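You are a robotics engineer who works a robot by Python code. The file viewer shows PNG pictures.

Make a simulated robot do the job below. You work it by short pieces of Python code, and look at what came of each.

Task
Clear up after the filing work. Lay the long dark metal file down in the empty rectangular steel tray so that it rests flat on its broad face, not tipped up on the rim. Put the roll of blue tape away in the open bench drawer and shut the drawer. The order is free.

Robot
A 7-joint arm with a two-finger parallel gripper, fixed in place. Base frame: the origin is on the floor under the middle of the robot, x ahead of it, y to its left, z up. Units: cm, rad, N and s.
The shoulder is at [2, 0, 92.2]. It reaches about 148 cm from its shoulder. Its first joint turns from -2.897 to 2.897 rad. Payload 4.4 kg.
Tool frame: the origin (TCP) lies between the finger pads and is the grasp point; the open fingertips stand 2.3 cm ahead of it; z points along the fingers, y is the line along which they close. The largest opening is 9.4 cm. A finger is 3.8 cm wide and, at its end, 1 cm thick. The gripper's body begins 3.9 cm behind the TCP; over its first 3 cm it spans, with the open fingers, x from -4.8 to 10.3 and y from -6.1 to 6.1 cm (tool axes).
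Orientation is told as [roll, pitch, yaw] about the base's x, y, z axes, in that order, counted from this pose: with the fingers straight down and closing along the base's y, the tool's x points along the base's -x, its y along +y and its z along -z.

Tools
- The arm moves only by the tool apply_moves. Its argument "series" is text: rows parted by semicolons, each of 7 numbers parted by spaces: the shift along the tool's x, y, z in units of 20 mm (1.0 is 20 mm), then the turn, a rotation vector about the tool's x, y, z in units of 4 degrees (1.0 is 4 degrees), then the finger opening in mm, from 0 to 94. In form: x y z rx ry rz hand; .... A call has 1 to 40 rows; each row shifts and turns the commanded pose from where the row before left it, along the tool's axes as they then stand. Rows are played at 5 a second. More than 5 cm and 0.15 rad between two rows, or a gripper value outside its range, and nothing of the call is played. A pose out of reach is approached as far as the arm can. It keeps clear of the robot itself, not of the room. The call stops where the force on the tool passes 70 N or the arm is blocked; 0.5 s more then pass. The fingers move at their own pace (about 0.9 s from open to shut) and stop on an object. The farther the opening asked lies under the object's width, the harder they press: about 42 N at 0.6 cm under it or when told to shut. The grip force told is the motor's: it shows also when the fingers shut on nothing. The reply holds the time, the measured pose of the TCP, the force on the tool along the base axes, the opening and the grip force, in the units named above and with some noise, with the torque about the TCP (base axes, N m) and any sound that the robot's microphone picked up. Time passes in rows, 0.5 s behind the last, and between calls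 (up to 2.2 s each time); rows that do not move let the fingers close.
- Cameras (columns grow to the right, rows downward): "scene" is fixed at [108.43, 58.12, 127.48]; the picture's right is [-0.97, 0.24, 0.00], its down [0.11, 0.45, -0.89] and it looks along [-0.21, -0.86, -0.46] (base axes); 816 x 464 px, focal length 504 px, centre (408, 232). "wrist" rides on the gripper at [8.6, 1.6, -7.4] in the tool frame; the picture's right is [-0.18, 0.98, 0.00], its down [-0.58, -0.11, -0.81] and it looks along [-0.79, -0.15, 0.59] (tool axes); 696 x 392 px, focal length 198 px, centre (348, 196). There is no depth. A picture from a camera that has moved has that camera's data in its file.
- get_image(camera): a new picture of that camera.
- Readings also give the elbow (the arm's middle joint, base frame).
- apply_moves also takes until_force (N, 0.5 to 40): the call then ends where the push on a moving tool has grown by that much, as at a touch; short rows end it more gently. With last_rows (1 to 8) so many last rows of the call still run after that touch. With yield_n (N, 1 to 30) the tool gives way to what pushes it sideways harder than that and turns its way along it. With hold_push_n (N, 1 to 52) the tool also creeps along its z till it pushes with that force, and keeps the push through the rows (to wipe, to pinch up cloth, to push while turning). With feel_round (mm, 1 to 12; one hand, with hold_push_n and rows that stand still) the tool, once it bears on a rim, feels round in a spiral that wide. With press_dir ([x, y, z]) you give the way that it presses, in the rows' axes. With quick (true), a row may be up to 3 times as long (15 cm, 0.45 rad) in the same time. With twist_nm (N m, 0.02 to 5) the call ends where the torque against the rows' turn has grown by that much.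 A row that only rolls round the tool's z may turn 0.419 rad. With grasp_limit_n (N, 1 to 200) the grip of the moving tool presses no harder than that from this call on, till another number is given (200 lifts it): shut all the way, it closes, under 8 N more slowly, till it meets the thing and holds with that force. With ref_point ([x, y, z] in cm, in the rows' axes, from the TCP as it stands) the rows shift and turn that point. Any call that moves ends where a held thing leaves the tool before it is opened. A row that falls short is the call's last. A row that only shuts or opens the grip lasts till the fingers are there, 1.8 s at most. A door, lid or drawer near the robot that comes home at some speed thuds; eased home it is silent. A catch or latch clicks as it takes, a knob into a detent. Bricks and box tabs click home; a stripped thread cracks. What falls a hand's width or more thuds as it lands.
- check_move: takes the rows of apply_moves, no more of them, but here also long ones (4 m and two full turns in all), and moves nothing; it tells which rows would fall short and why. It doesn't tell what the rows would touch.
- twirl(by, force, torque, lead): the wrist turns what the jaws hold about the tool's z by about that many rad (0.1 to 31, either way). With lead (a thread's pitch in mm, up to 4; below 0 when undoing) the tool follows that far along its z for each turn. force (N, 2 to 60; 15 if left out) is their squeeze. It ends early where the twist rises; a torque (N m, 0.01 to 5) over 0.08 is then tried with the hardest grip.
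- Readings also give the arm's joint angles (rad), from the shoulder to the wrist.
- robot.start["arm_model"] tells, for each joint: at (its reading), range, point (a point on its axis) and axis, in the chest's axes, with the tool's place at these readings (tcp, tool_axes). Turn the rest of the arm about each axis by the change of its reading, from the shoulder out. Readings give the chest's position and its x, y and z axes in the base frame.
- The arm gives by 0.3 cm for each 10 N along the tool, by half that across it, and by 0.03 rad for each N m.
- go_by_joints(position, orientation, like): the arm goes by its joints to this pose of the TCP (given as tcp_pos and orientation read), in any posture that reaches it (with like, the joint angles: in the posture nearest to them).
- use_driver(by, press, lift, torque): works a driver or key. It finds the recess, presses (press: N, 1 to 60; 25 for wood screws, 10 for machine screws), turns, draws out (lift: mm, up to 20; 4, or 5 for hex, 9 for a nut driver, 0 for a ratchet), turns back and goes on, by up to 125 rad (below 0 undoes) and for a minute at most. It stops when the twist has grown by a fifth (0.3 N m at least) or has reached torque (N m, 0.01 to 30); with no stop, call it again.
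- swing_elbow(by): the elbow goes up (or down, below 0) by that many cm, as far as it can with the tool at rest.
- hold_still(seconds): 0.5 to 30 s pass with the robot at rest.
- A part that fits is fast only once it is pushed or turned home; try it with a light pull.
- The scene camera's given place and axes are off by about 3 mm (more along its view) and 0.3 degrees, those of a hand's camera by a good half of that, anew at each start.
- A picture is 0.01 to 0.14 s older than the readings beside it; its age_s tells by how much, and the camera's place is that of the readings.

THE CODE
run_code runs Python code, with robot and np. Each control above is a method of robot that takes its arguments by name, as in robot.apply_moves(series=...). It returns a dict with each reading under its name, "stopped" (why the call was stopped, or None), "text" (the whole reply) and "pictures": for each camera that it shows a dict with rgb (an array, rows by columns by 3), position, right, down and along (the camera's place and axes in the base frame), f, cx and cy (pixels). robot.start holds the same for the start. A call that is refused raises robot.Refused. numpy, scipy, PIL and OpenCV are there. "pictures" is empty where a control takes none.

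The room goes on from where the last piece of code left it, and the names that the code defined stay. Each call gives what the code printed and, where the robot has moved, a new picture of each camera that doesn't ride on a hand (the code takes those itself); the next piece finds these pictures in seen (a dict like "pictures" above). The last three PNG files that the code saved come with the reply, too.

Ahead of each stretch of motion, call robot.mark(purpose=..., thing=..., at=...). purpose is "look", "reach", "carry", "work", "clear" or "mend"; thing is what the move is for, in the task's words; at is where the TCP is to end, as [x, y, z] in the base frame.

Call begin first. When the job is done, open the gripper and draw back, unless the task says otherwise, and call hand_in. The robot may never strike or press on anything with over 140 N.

Request:
begin()

```text
The code runs in /workdir/runs/start0.
time: 0.0
tcp_pos: [59.52, -27.29, 106.35]
orientation: [0.001, 0.0, -0.001]
wrist_force: [0.1, 0.0, -0.5]
moment: [0.0, 0.01, 0.03]
grip_width: 9.39
finger_force: 0.0
joint angles: [0.443, -0.079, 0.335, 1.951, 0.0, 0.932, -0.443]
elbow: [11.64, -4.64, 157.28]
chest position: [0.04, 0.04, 92.39]
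chest axes: [[1.0, 0.0, 0.0], [0.0, 1.0, 0.0], [0.0, 0.0, 1.0]]
at 0 s; pictures: scene
```

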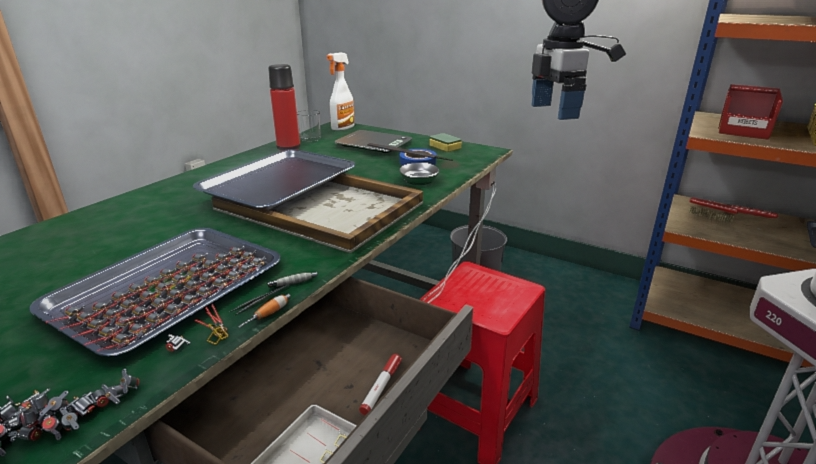

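```python
from PIL import Image
import cv2
print(robot.start.keys())
print(robot.start['arm_model'])
s=robot.get_image(camera='scene'); w=robot.get_image(camera='wrist')
S0=s['pictures']['scene']; W0=w['pictures']['wrist']
for k,v in S0.items():
    if k!='rgb': print(k,v)
for k,v in W0.items():
    if k!='rgb': print(k,v)
def crop(P,box,sc,name):
    im=Image.fromarray(P['rgb']).crop(box)
    im=im.resize((int(im.width*sc),int(im.height*sc)),Image.BICUBIC); im.save(name)
crop(S0,(320,110,500,210),7,'a.png')
crop(S0,(0,0,816,464),2,'b.png')
crop(W0,(0,0,696,392),2,'c.png')
```

```text
dict_keys(['stopped', 'text', 'time', 'tcp_pos', 'orientation', 'wrist_force', 'moment', 'grip_width', 'finger_force', 'joint angles', 'elbow', 'chest position', 'chest axes', 'pictures', 'arm_model'])
{'at': [0.44401, -0.07802, 0.3358, 1.9511, 0.0, 0.93235, -0.44401], 'range': [[-2.86234, 2.86234], [-1.46608, 2.05949], [-0.45379, 1.65806], [0.03491, 2.56563], [-2.86234, 2.86234], [-2.00713, 2.00713], [-3.00197, 3.00197]], 'point': [[2.0, 0.0, -22.19], [2.0, 0.0, 0.0], [-0.38, 1.13, 33.7], [11.68, -4.61, 65.13], [28.79, -12.75, 57.17], [59.57, -27.39, 31.88], [59.57, -27.39, 24.88]], 'axis': [[0.0, 0.0, -1.0], [0.4296, 0.903, 0.0], [0.4296, 0.903, 0.0], [0.4296, 0.903, 0.0], [0.7252, -0.345, -0.5958], [0.4296, 0.903, 0.0], [0.0001, -0.0001, -1.0]], 'slides': [False, False, False, False, False, False, False], 'tcp': [59.57, -27.39, 14.18], 'tool_axes': [[-1.0, 0.0, -0.0001], [0.0, 1.0, -0.0001], [0.0001, -0.0001, -1.0]]}
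position [108.43  58.12 127.48]
right [-0.9709  0.2395  0.    ]
down [ 0.1103  0.447  -0.8877]
along [-0.2126 -0.8619 -0.4604]
f 503.9
cx 408.0
cy 232.0
age_s 0.023
position [ 50.85 -25.73 113.81]
right [ 0.1842  0.9829 -0.    ]
down [ 0.5802 -0.1087  0.8072]
along [ 0.7934 -0.1487 -0.5903]
f 198.0
cx 348.0
cy 196.0
age_s 0.042
at 0 s; pictures: a.png, b.png, c.png
```

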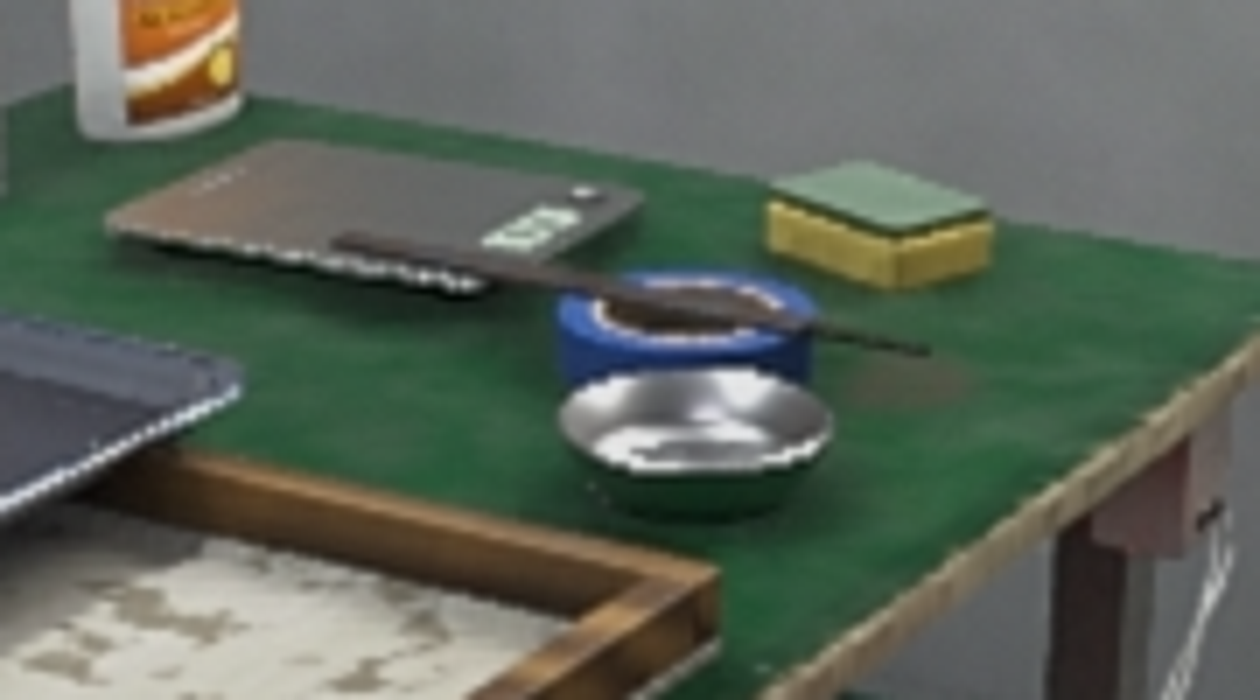

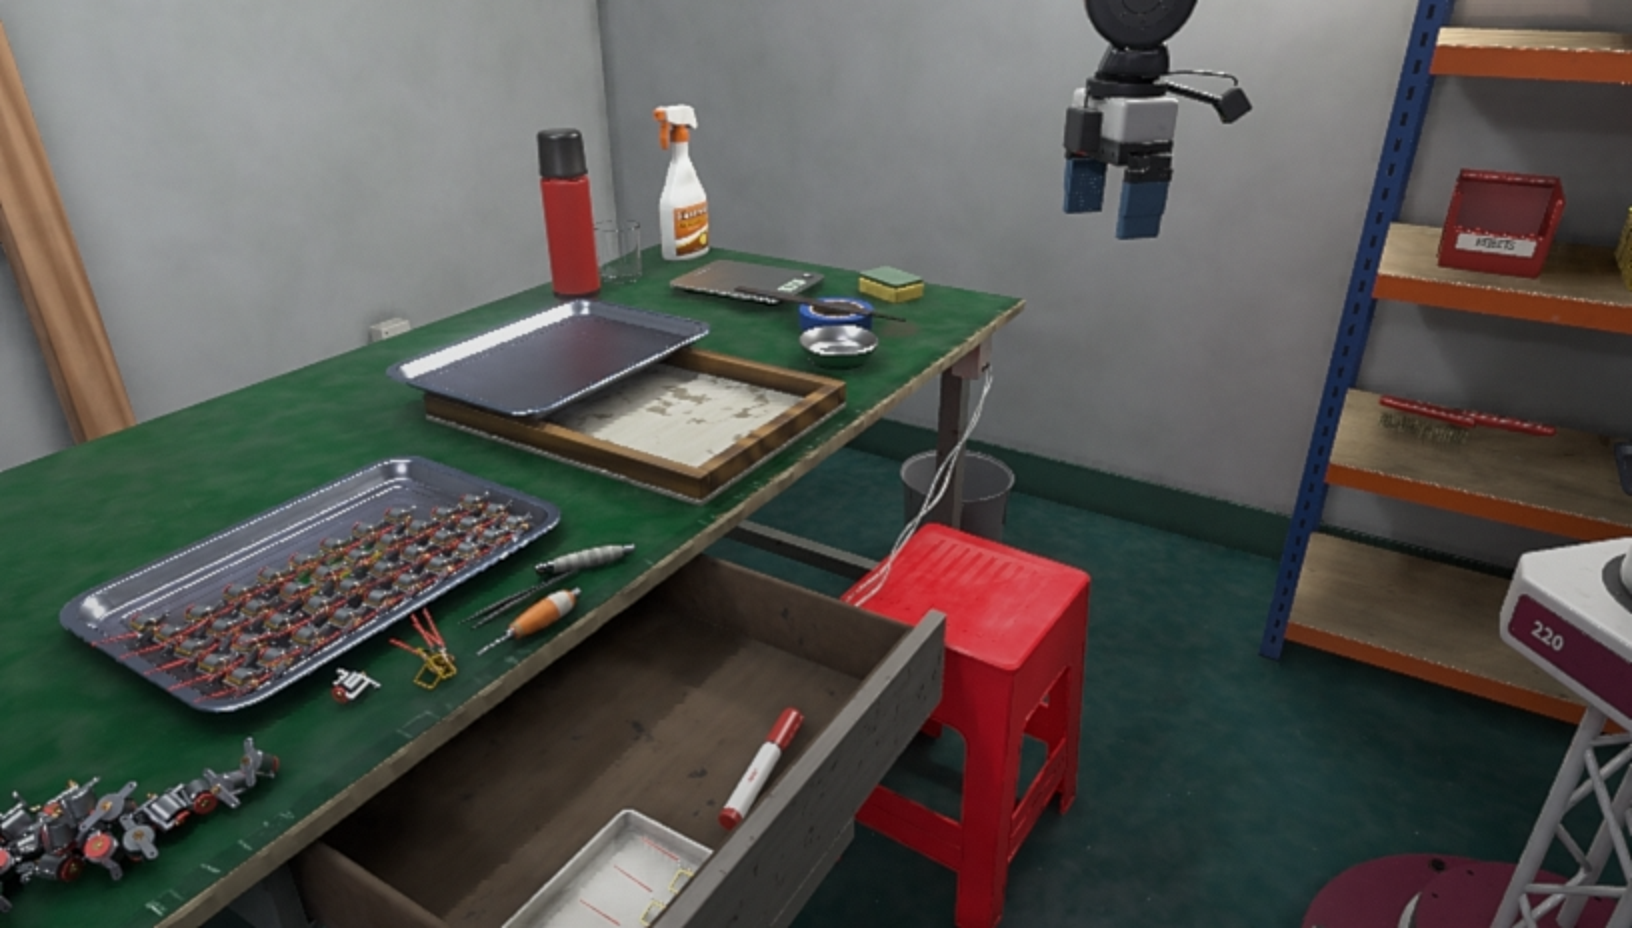

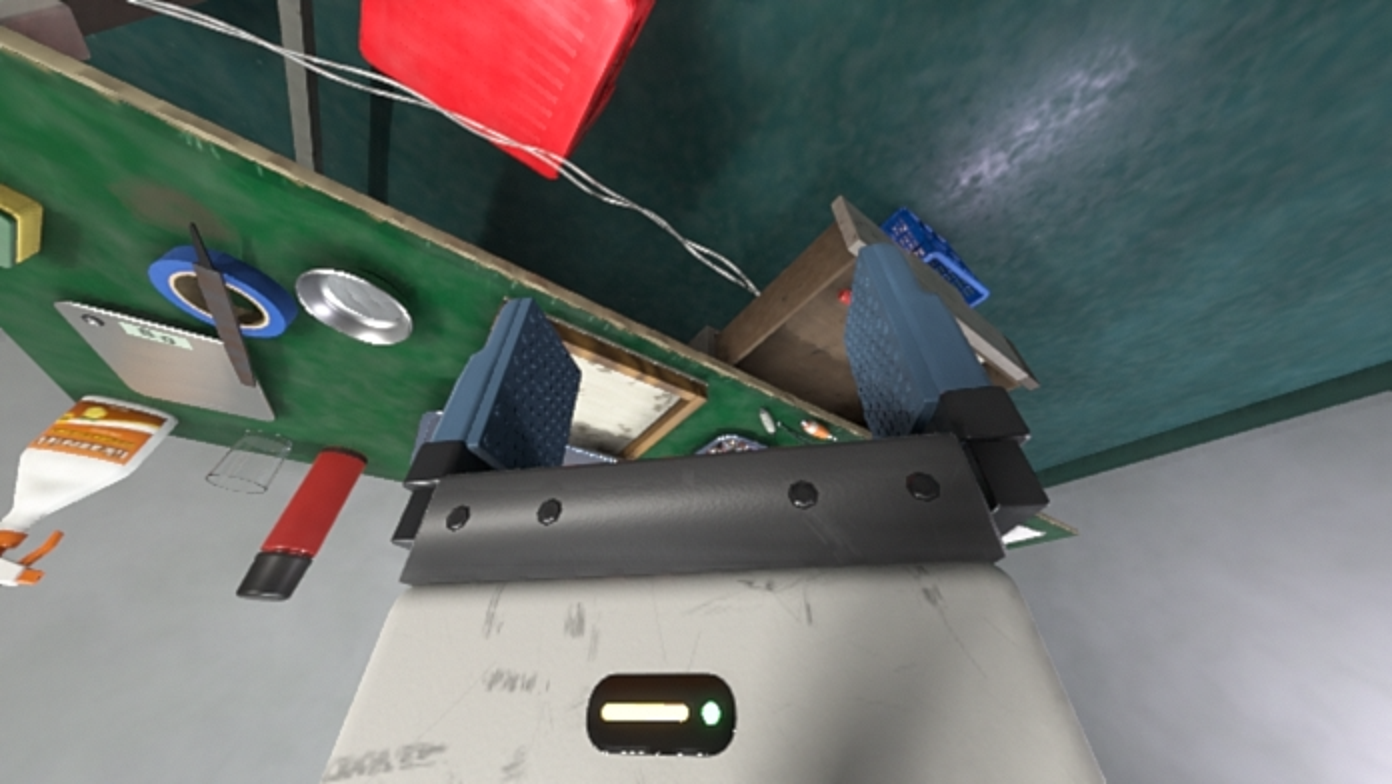

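```python
def avg(cam,n=8):
    Ps=[robot.get_image(camera=cam)['pictures'][cam] for _ in range(n)]
    P=dict(Ps[-1]); P['rgb']=np.mean([p['rgb'].astype(float) for p in Ps],0).round().astype(np.uint8)
    for k in ['position','right','down','along']:
        P[k]=np.mean([np.array(p[k],float) for p in Ps],0)
    return P
S0=avg('scene'); W0=avg('wrist')
from PIL import ImageDraw
def gcrop(P,box,sc,name,step=10,pts=None,gamma=1.0,lines=None):
    rgb=(255*(P['rgb']/255.)**gamma).astype(np.uint8)
    im=Image.fromarray(rgb).crop(box)
    im=im.resize((int(im.width*sc),int(im.height*sc)),Image.BICUBIC)
    d=ImageDraw.Draw(im)
    for u in range((box[0]+step-1)//step*step,box[2],step):
        x=(u-box[0])*sc; d.line([(x,0),(x,8)],fill=(255,255,0)); d.text((x+2,8),str(u),fill=(255,255,0))
    for v in range((box[1]+step-1)//step*step,box[3],step):
        y=(v-box[1])*sc; d.line([(0,y),(8,y)],fill=(255,255,0)); d.text((10,y-4),str(v),fill=(255,255,0))
    if pts is not None:
        for p in pts:
            u,v=proj(P,p); x=(u-box[0])*sc; y=(v-box[1])*sc
            d.ellipse([x-2,y-2,x+2,y+2],fill=(255,0,255))
    if lines is not None:
        for L in lines:
            q=[proj(P,p) for p in L]
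            d.line([((u-box[0])*sc,(v-box[1])*sc) for u,v in q],fill=(255,0,255))
    im.save(name)
def ray(P,u,v):
    d=np.array(P['along'])+np.array(P['right'])*(u-P['cx'])/P['f']+np.array(P['down'])*(v-P['cy'])/P['f']
    return np.array(P['position'],float),d/np.linalg.norm(d)
def proj(P,p):
    q=np.array(p,float)-np.array(P['position']); z=q@np.array(P['along'])
    return np.array([P['cx']+P['f']*(q@np.array(P['right']))/z,P['cy']+P['f']*(q@np.array(P['down']))/z])
def onz(P,u,v,z):
    o,d=ray(P,u,v); return o+d*(z-o[2])/d[2]
def tri(*obs):
    A=np.zeros((3,3));b=np.zeros(3)
    R=[ray(*o) for o in obs]
    for o,d in R:
        M=np.eye(3)-np.outer(d,d);A+=M;b+=M@o
    p=np.linalg.solve(A,b)
    return p.round(2),[round(float(np.linalg.norm(np.cross(p-o,d))),2) for o,d in R]
gcrop(S0,(330,120,480,200),9,'a.png')
gcrop(W0,(0,80,220,230),6,'b.png')
gcrop(W0,(250,80,540,250),5,'c.png')
print(robot.get_image(camera='scene')['text'])
```

```text
taken
at 0 s; pictures: a.png, b.png, c.png
```

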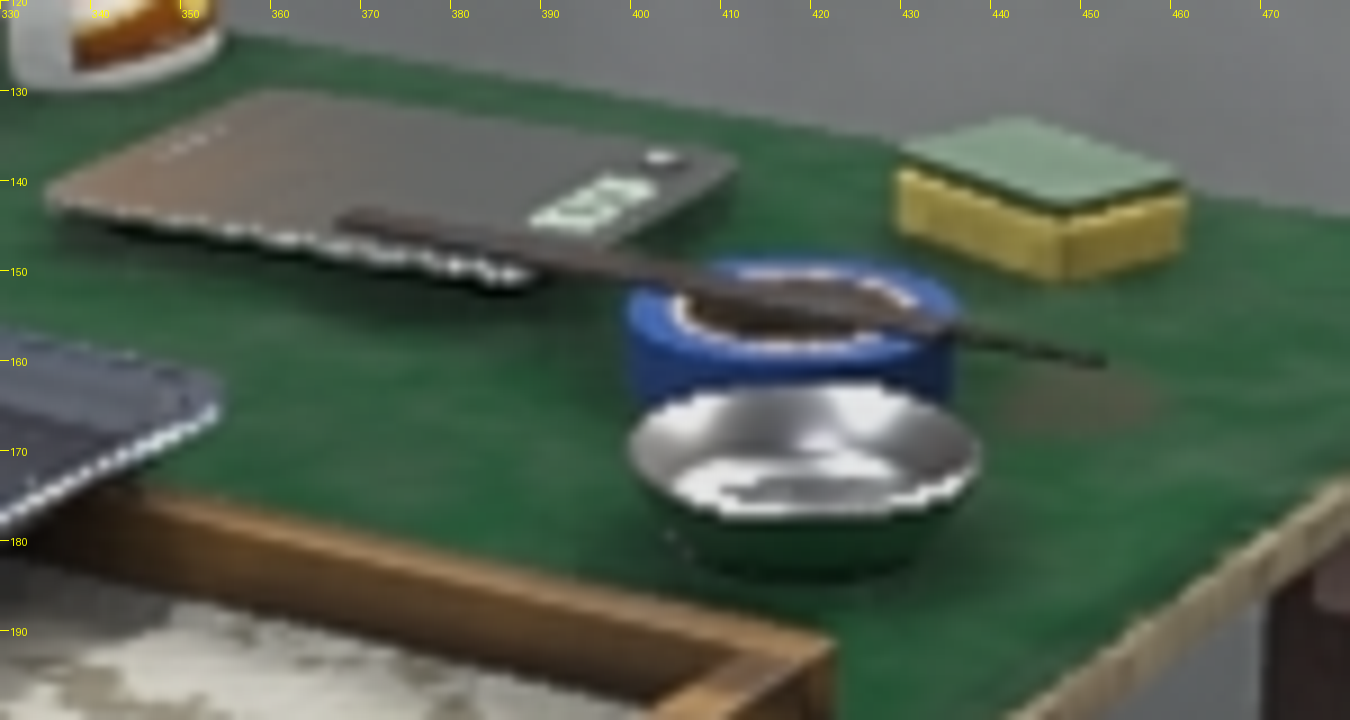

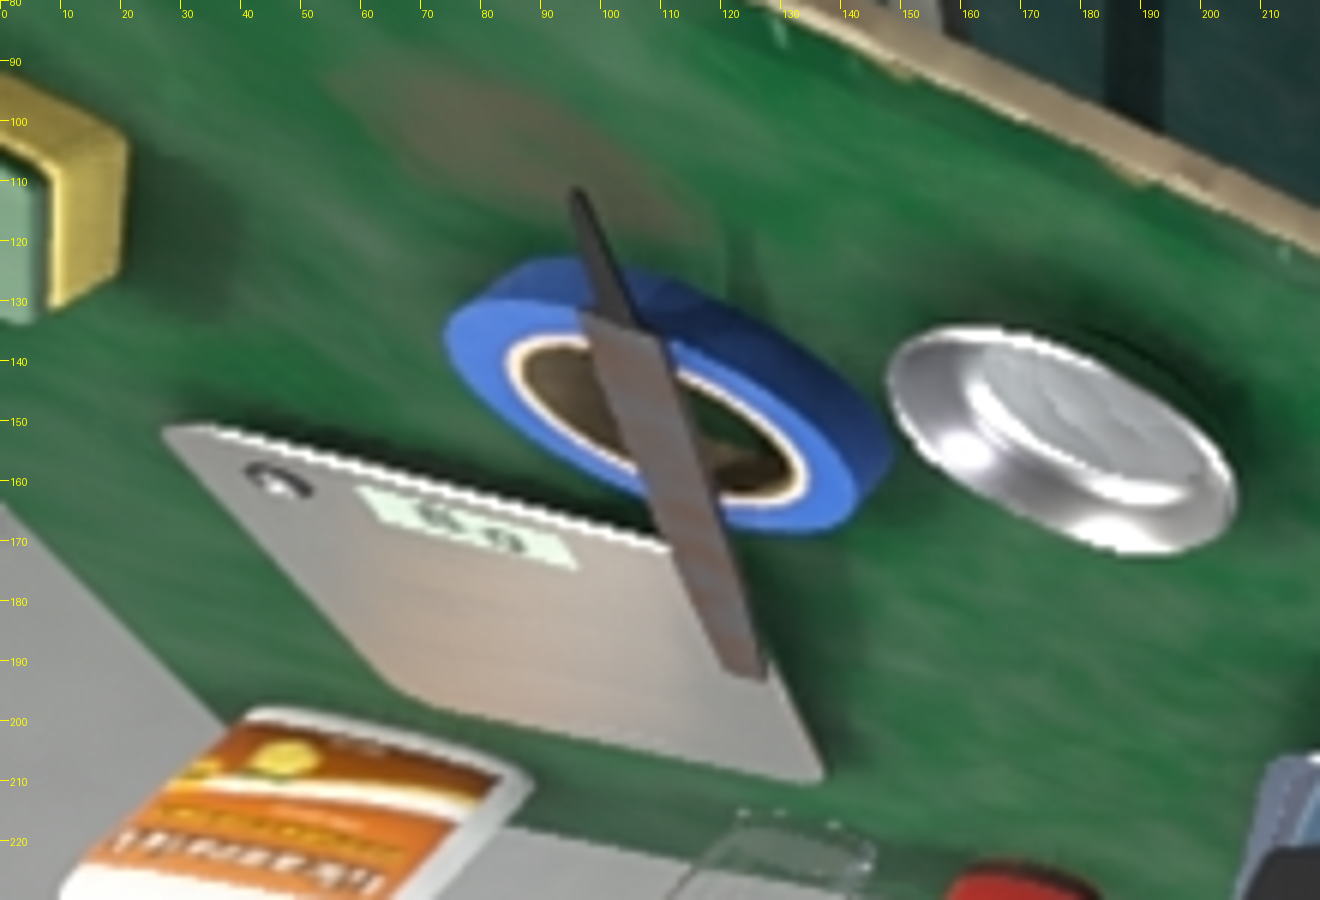

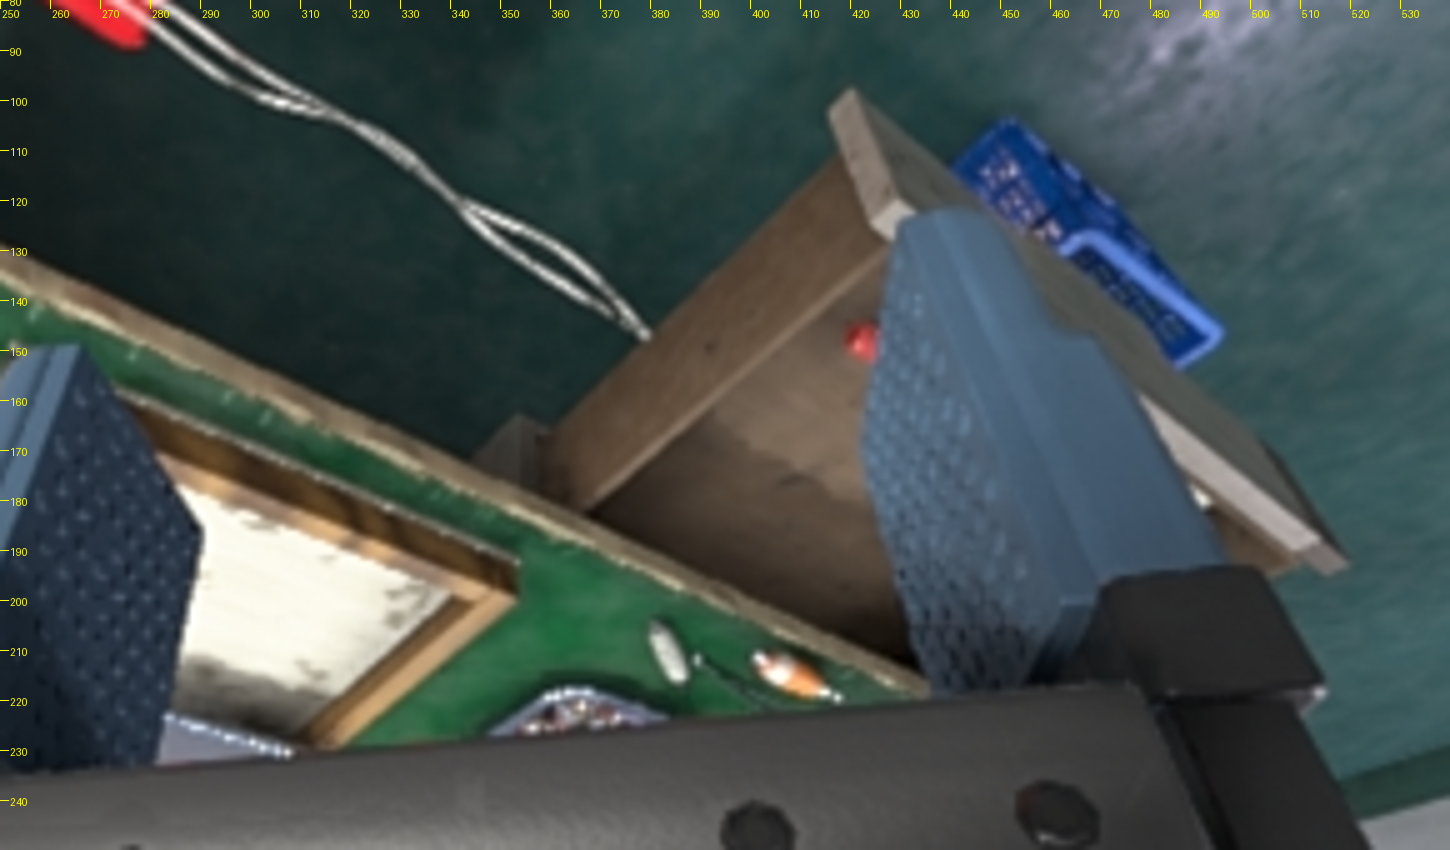

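```python
def s_(x,y): return (S0,330+x/9,120+y/9)
def w_(x,y): return (W0,x/6,80+y/6)
def w2(x,y): return (W0,250+x/5,80+y/5)
print('tang tip',tri(s_(1105,361),w_(577,189)))
print('file end',tri(s_(343,217),w_(745,677)))
print('shoulder',tri(s_(935,322),w_(620,325)))
print('tape top c',tri(s_(795,310),w_(655,418)))
print('bowl c',tri(s_(805,450),w_(1063,440)))
print('scale corner far-left',tri(s_(47,198),w_(825,780)))
print('scale corner btn',tri(s_(742,160),w_(160,428)))
print('scale corner back',tri(s_(275,88),w_(410,702)))
print('sponge corner bottom',tri(s_(1062,282),w_(130,142)))
print('frame corner top',tri((S0,351,238.5),w2(516,600)))
print('frame corner bot',tri((S0,351,251),w2(518,565)))
print('drawer front top corner',tri((S0,472.5,307),w2(905,200)))
print('drawer front bot corner',tri((S0,471,350),w2(851,88)))
print('marker cap',tri((S0,396,358),w2(858,338)))
gcrop(S0,(180,135,440,265),5.5,'a.png')
gcrop(S0,(130,250,500,464),4,'b.png',gamma=0.7)
```

```text
tang tip (array([ 62.19, -75.77,  78.6 ]), [0.57, 0.57])
file end (array([ 83.53, -97.26,  78.72]), [0.74, 0.74])
shoulder (array([ 66.53, -80.34,  78.7 ]), [0.46, 0.46])
tape top c (array([ 70.27, -84.48,  78.19]), [0.59, 0.59])
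bowl c (array([ 73.84, -69.82,  78.65]), [0.48, 0.48])
scale corner far-left (array([  93.18, -105.4 ,   77.67]), [0.73, 0.73])
scale corner btn (array([  67.21, -103.88,   77.79]), [0.86, 0.86])
scale corner back (array([  82.77, -117.47,   77.91]), [0.88, 0.88])
sponge corner bottom (array([ 58.87, -90.58,  76.49]), [0.79, 0.79])
frame corner top (array([ 98.31, -32.82,  79.51]), [0.61, 0.61])
frame corner bot (array([ 98.52, -32.67,  76.72]), [0.65, 0.65])
drawer front top corner (array([ 79.47, -11.9 ,  73.53]), [0.38, 0.38])
drawer front bot corner (array([ 79.32, -12.04,  63.51]), [0.61, 0.61])
marker cap (array([ 94.11, -10.7 ,  65.85]), [0.52, 0.52])
at 0 s; pictures: a.png, b.png
```

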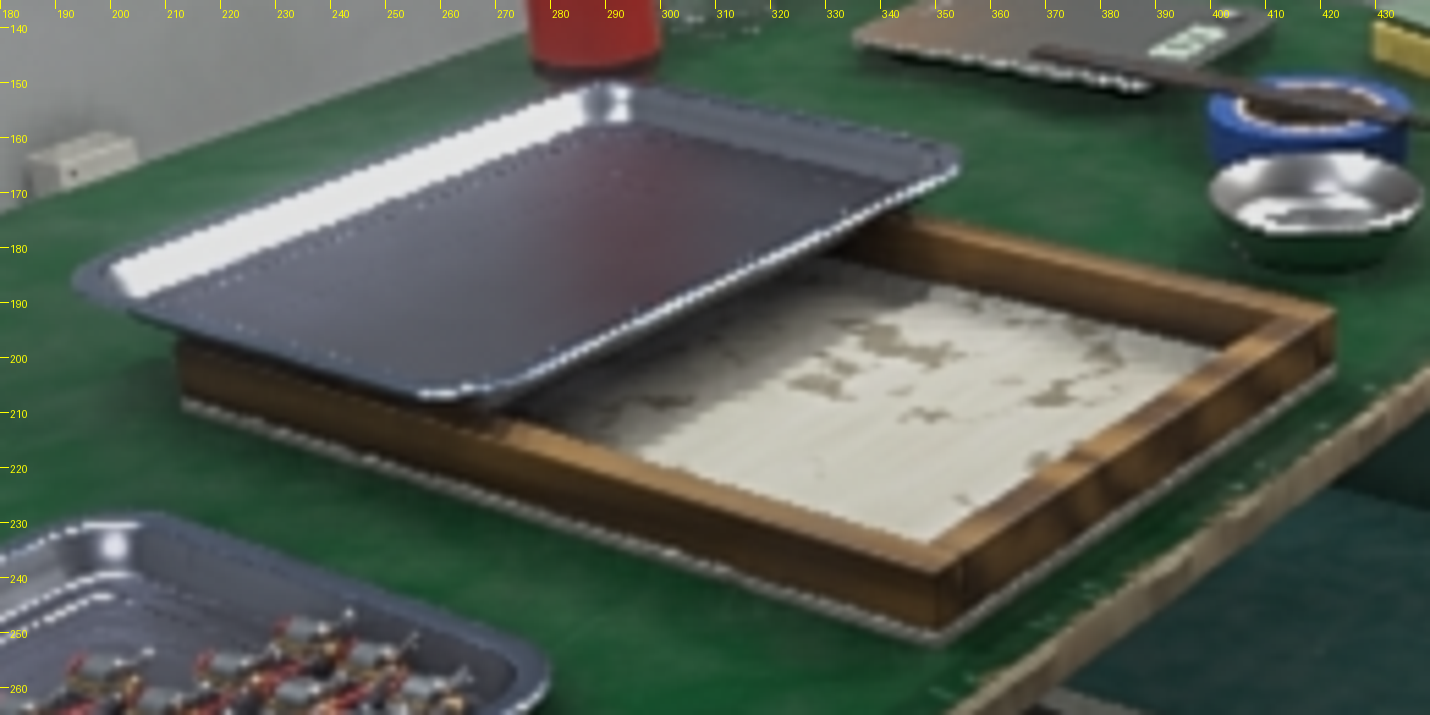

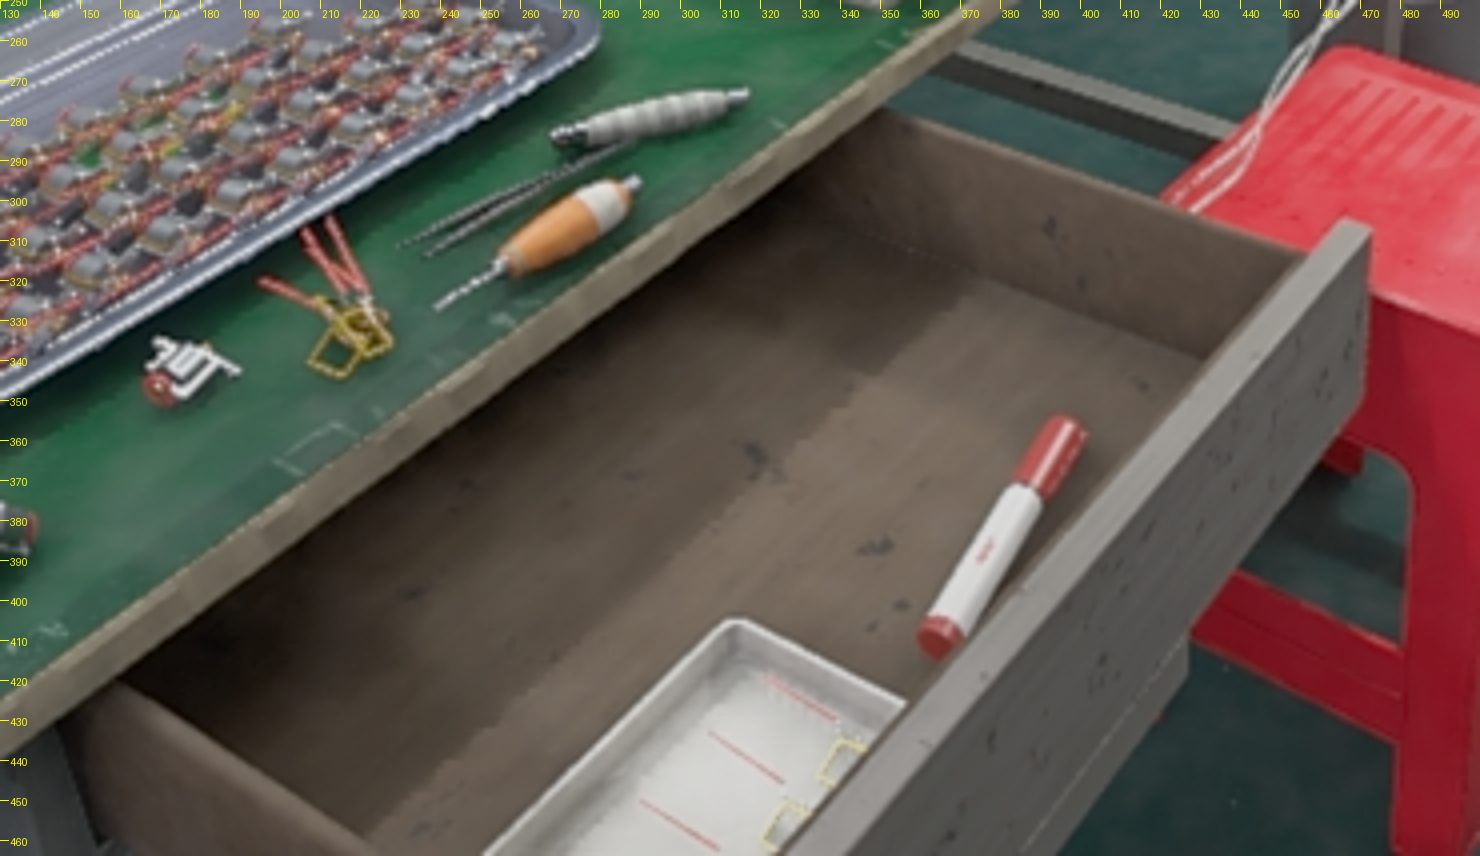

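```python
def ortho(P,z,xr,yr,sc,name,gamma=1.0,step=5,lines=None):
    # image: right = +x, up = +y
    xs=np.arange(xr[0],xr[1],1/sc); ys=np.arange(yr[1],yr[0],-1/sc)
    X,Y=np.meshgrid(xs,ys); Q=np.stack([X,Y,np.full_like(X,z)],-1)-np.array(P['position'])
    Z=Q@np.array(P['along']); U=P['cx']+P['f']*(Q@np.array(P['right']))/Z-0.5; V=P['cy']+P['f']*(Q@np.array(P['down']))/Z-0.5
    U[Z<0]=-10
    rgb=(255*(P['rgb']/255.)**gamma).astype(np.uint8)
    o=cv2.remap(rgb,U.astype(np.float32),V.astype(np.float32),cv2.INTER_CUBIC)
    im=Image.fromarray(o); d=ImageDraw.Draw(im)
    for x in range(int(np.ceil(xr[0]/step))*step,int(xr[1]),step):
        d.text(((x-xr[0])*sc+2,2),str(x),fill=(255,255,0))
        for y in range(int(np.ceil(yr[0]/step))*step,int(yr[1]),step):
            px,py=(x-xr[0])*sc,(yr[1]-y)*sc
            d.line([(px-2,py),(px+2,py)],fill=(255,255,0)); d.line([(px,py-2),(px,py+2)],fill=(255,255,0))
    for y in range(int(np.ceil(yr[0]/step))*step,int(yr[1]),step):
        d.text((2,(yr[1]-y)*sc-4),str(y),fill=(255,255,0))
    if lines is not None:
        for L in lines:
            d.line([((p[0]-xr[0])*sc,(yr[1]-p[1])*sc) for p in L],fill=(255,0,255))
    im.save(name); return o
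_=ortho(S0,76,(40,160),(-130,40),6,'a.png',step=10)
_=ortho(W0,78.5,(50,100),(-110,-60),20,'b.png')
_=ortho(S0,81,(80,135),(-95,-35),16,'c.png')
for uv in [(512,150),(82,461),(300,301)]: print(onz(S0,*uv,76))
for uv in [(0,21),(130,80),(250,137),(430,219)]: print(onz(W0,*uv,76))
```

```text
[ 38.21358692 -86.11640354  76.        ]
[136.18099067   9.62670054  76.        ]
[109.36722867 -17.25040781  76.        ]
[ 49.59863754 -77.35661815  76.        ]
[ 59.76471026 -67.23829793  76.        ]
[ 74.9397104  -53.16246577  76.        ]
[122.20672288  -7.01798469  76.        ]
at 0 s; pictures: a.png, b.png, c.png
```

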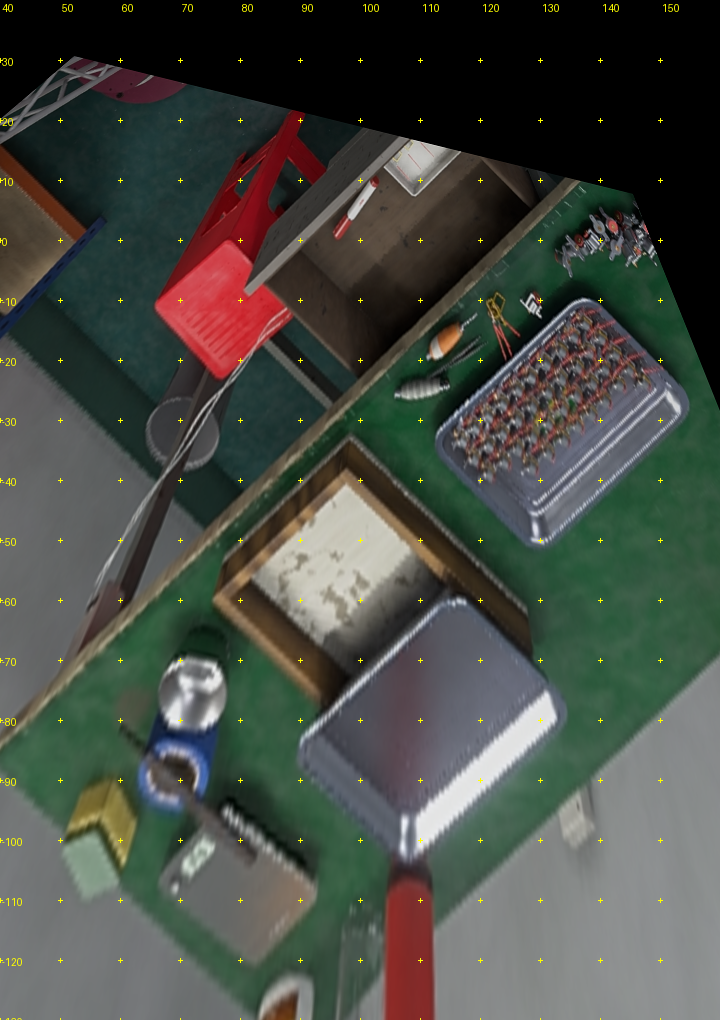

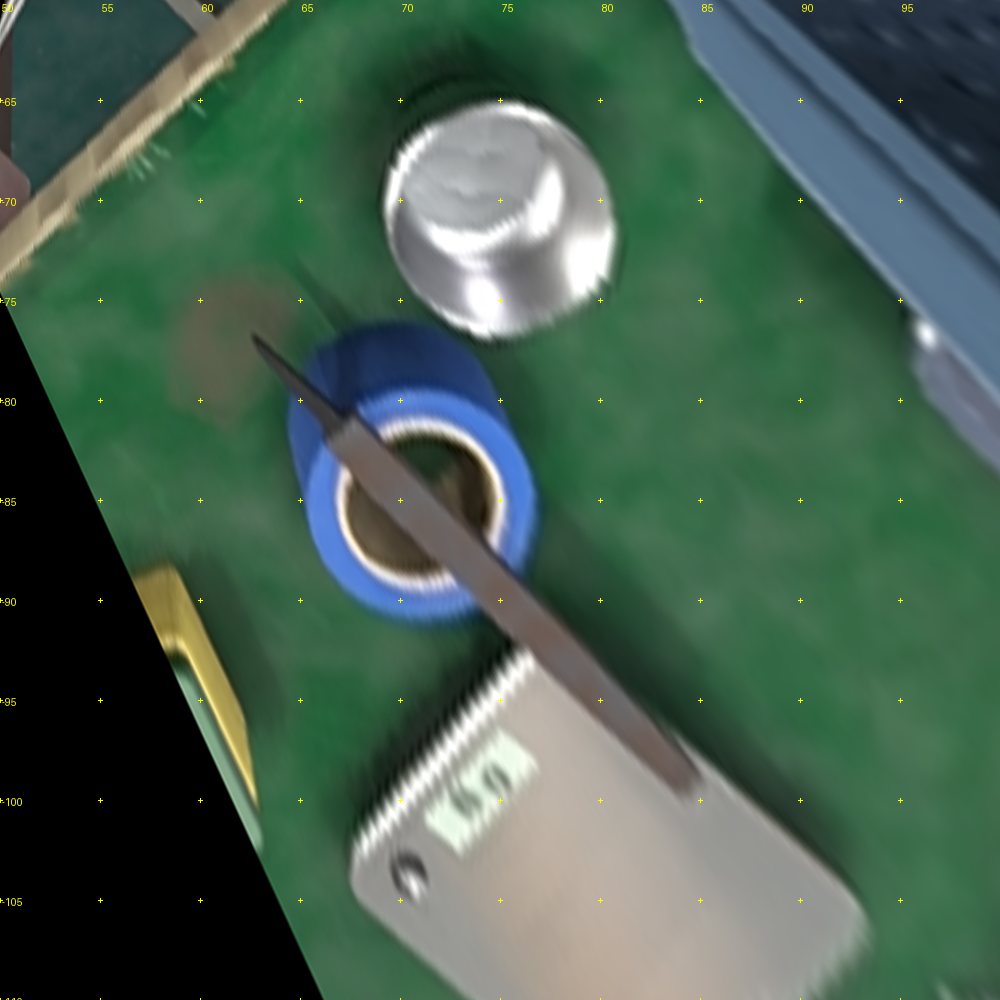

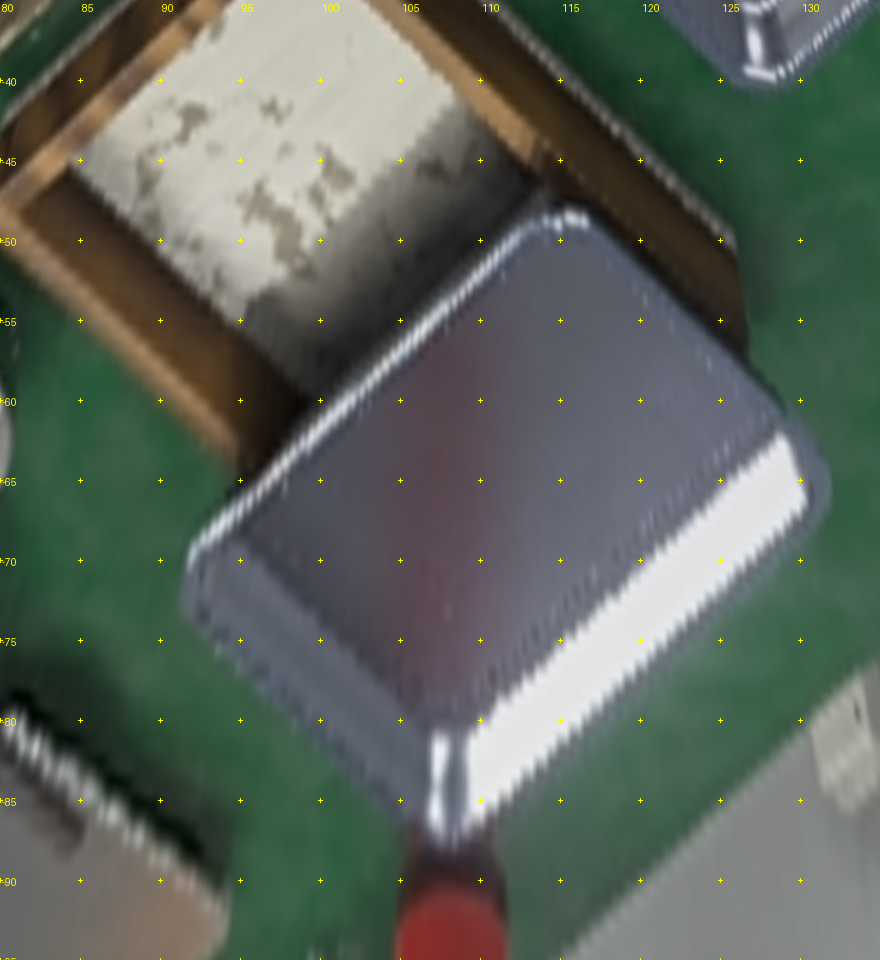

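```python
from scipy.spatial.transform import Rotation as Rot, Slerp
from scipy.interpolate import CubicSpline, PchipInterpolator
R0=np.diag([-1.,1,-1])
def Rof(o): return Rot.from_euler('xyz',o).as_matrix()@R0
def Oof(R): return Rot.from_matrix(R@R0).as_euler('xyz')
def Ry_(yaw_deg,tilt_deg=0): # tilt>0: fingers point forward (away from camera side)
    return Rof([0,-np.radians(tilt_deg),np.radians(yaw_deg)])
state={'p':np.array([59.57,-27.39,106.38]),'R':Rof([0,0,0]),'g':94.}
def rows_from(poses,p=None,R=None):
    p=state['p'] if p is None else p; R=state['R'] if R is None else R
    out=[]
    for q,Q,g in poses:
        d=R.T@(np.array(q)-p)/2.; r=np.degrees(Rot.from_matrix(R.T@Q).as_rotvec())/4
        out.append(' '.join('%.4f'%x for x in [*d,*r])+' %.1f'%g); p=np.array(q,float);R=Q
    return '; '.join(out)
def chk(*poses):
    r=robot.check_move(series=rows_from([(p,R,50) for p,R in poses])); return r['text']
for p,y,t in [((73.5,-88,80.5),-45,0),((111.5,-67.5,82),8,0),((113.5,-67.5,82),8,0),((109,-68,82),8,0),((111.5,-67.5,90),8,0),((111.5,-67.5,82),-101,0),((111.5,-67.5,82),8,10)]:
    print(p,y,t,chk(((73.5,-88,92),Ry_(-45)),(p,Ry_(y,t))))
```

```text
(73.5, -88, 80.5) -45 0 every row is in reach
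(111.5, -67.5, 82) 8 0 every row is in reach
(113.5, -67.5, 82) 8 0 every row is in reach
(109, -68, 82) 8 0 every row is in reach
(111.5, -67.5, 90) 8 0 every row is in reach
(111.5, -67.5, 82) -101 0 every row is in reach
(111.5, -67.5, 82) 8 10 every row is in reach
at 0 s; pictures: scene
```

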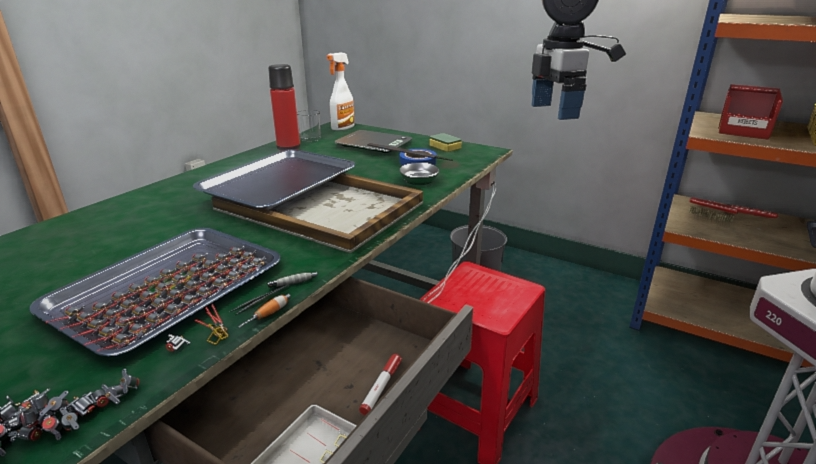

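```python
def path(wps,vmax=4.0,wmax=6.0,nmin=4,ramp=3):
    """wps: list of (p,R,g) after the present state. smooth path; vmax cm/row, wmax deg/row"""
    P=np.array([state['p']]+[np.array(w[0],float) for w in wps]); Rs=Rot.from_matrix([state['R']]+[w[1] for w in wps]); G=np.array([state['g']]+[w[2] for w in wps],float)
    seg=[max(np.linalg.norm(P[i+1]-P[i])/vmax,np.degrees((Rs[i].inv()*Rs[i+1]).magnitude())/wmax,1e-3) for i in range(len(wps))]
    s=np.r_[0,np.cumsum(seg)]
    f=PchipInterpolator(s,P) if len(wps)>1 else (lambda t: P[0]+np.outer(np.atleast_1d(t)/s[-1],P[1]-P[0]))
    sl=Slerp(s,Rs)
    # arc-length reparam
    ss=np.linspace(0,s[-1],600); pp=f(ss); rr=sl(ss)
    c=np.r_[0,np.cumsum(np.maximum(np.linalg.norm(np.diff(pp,axis=0),axis=1)/vmax,np.degrees((rr[:-1].inv()*rr[1:]).magnitude())/wmax)+1e-9)]
    n=max(nmin,int(np.ceil(c[-1]+ramp)))
    w=np.array([min(1,(i+1)/(ramp+1),(n-i)/(ramp+1)) for i in range(n)]); t=np.interp(np.cumsum(w)/w.sum()*c[-1],c,ss); t[-1]=s[-1]
    return [(f(np.array([x]))[0],sl(min(x,s[-1])).as_matrix(),float(np.interp(x,s,G))) for x in t]
def play(poses,show=True,**kw):
    r=robot.apply_moves(series=rows_from(poses),**kw)
    if r['stopped'] is None:
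        state.update(p=np.array(poses[-1][0],float),R=poses[-1][1],g=poses[-1][2])
    else:
        state.update(p=np.array(r['tcp_pos'],float),R=Rof(r['orientation']),g=poses[-1][2])
    if show: print(r['text']); print('commanded',state['p'].round(2),Oof(state['R']).round(3))
    return r
robot.mark(purpose='reach',thing='long dark metal file',at=[73.5,-88,80.6])
r=play(path([((70,-73,99),Ry_(-45),55)]))
W1=avg('wrist',6); S1=avg('scene',6)
gcrop(W1,(0,0,696,392),2,'a.png',step=50)
```

```text
time: 3.5
tcp_pos: [69.97, -73.04, 98.92]
orientation: [-0.004, -0.001, -0.784]
wrist_force: [-0.2, -0.2, 0.5]
moment: [0.01, -0.01, 0.01]
grip_width: 5.59
finger_force: 0.1
joint angles: [0.82, 0.499, 0.265, 1.321, -0.003, 1.058, -0.033]
elbow: [31.61, -31.54, 143.04]
joints allow a turn about the tool's z of: [2.967, -2.967]
chest position: [0.04, 0.04, 92.39]
chest axes: [[1.0, -0.0001, 0.0], [0.0001, 1.0, 0.0], [0.0, 0.0, 1.0]]
commanded [ 70. -73.  99.] [ 0.     0.    -0.785]
at 4 s; pictures: scene, a.png
```

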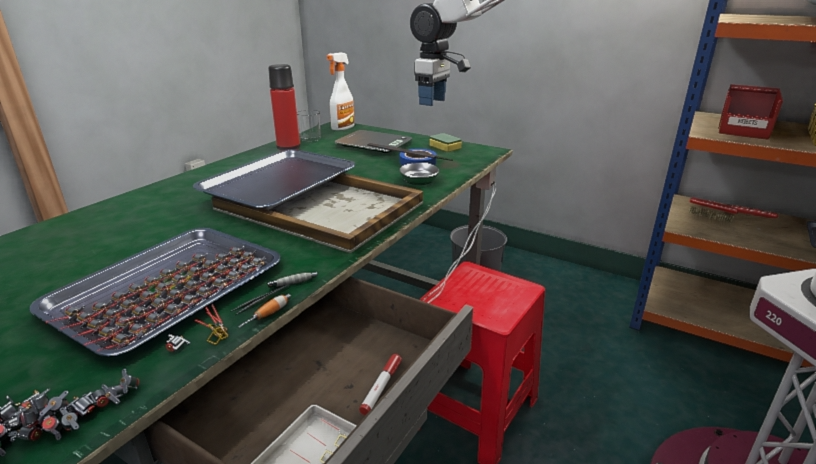

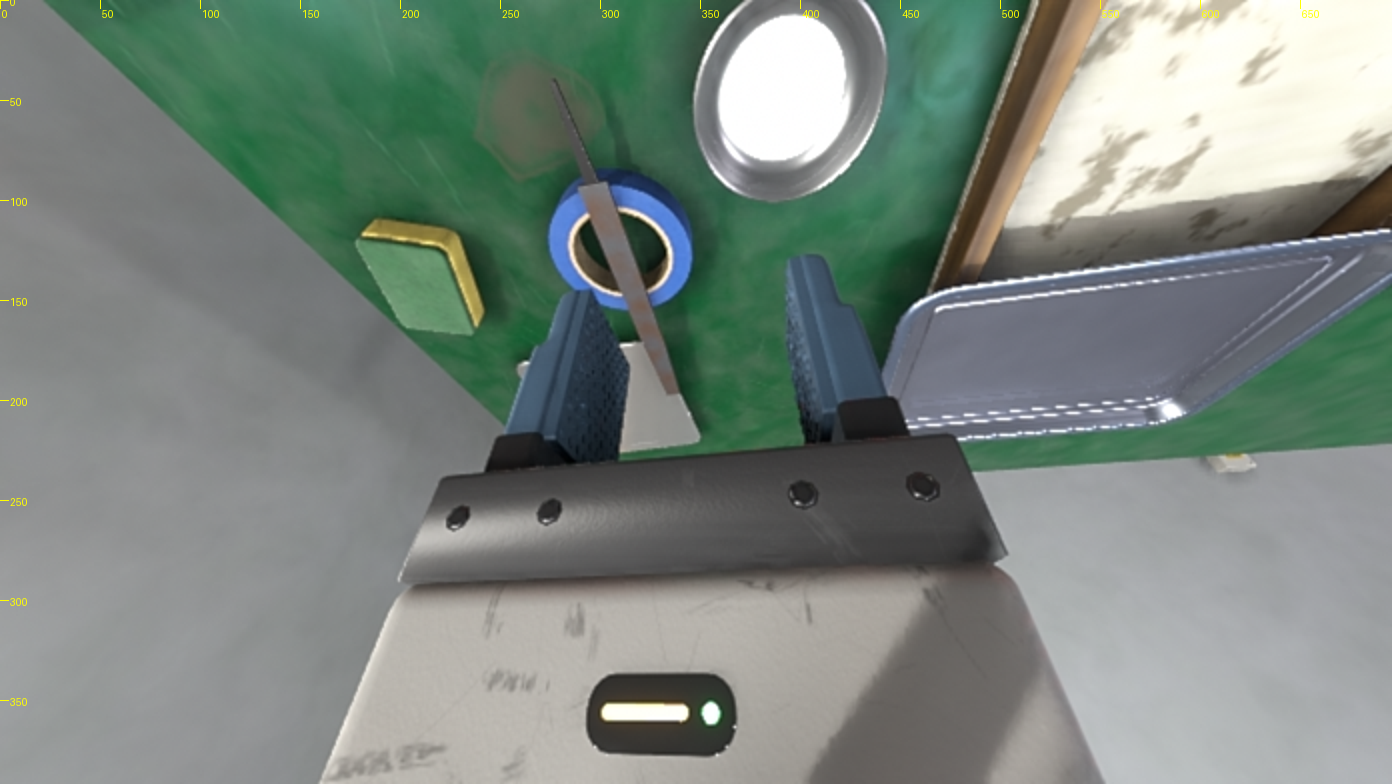

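```python
gcrop(W1,(240,25,370,125),10,'a.png')
gcrop(W1,(250,125,380,230),10,'b.png')
gcrop(W1,(430,100,696,230),5.5,'c.png')
```

```text
at 4 s; pictures: a.png, b.png, c.png
```

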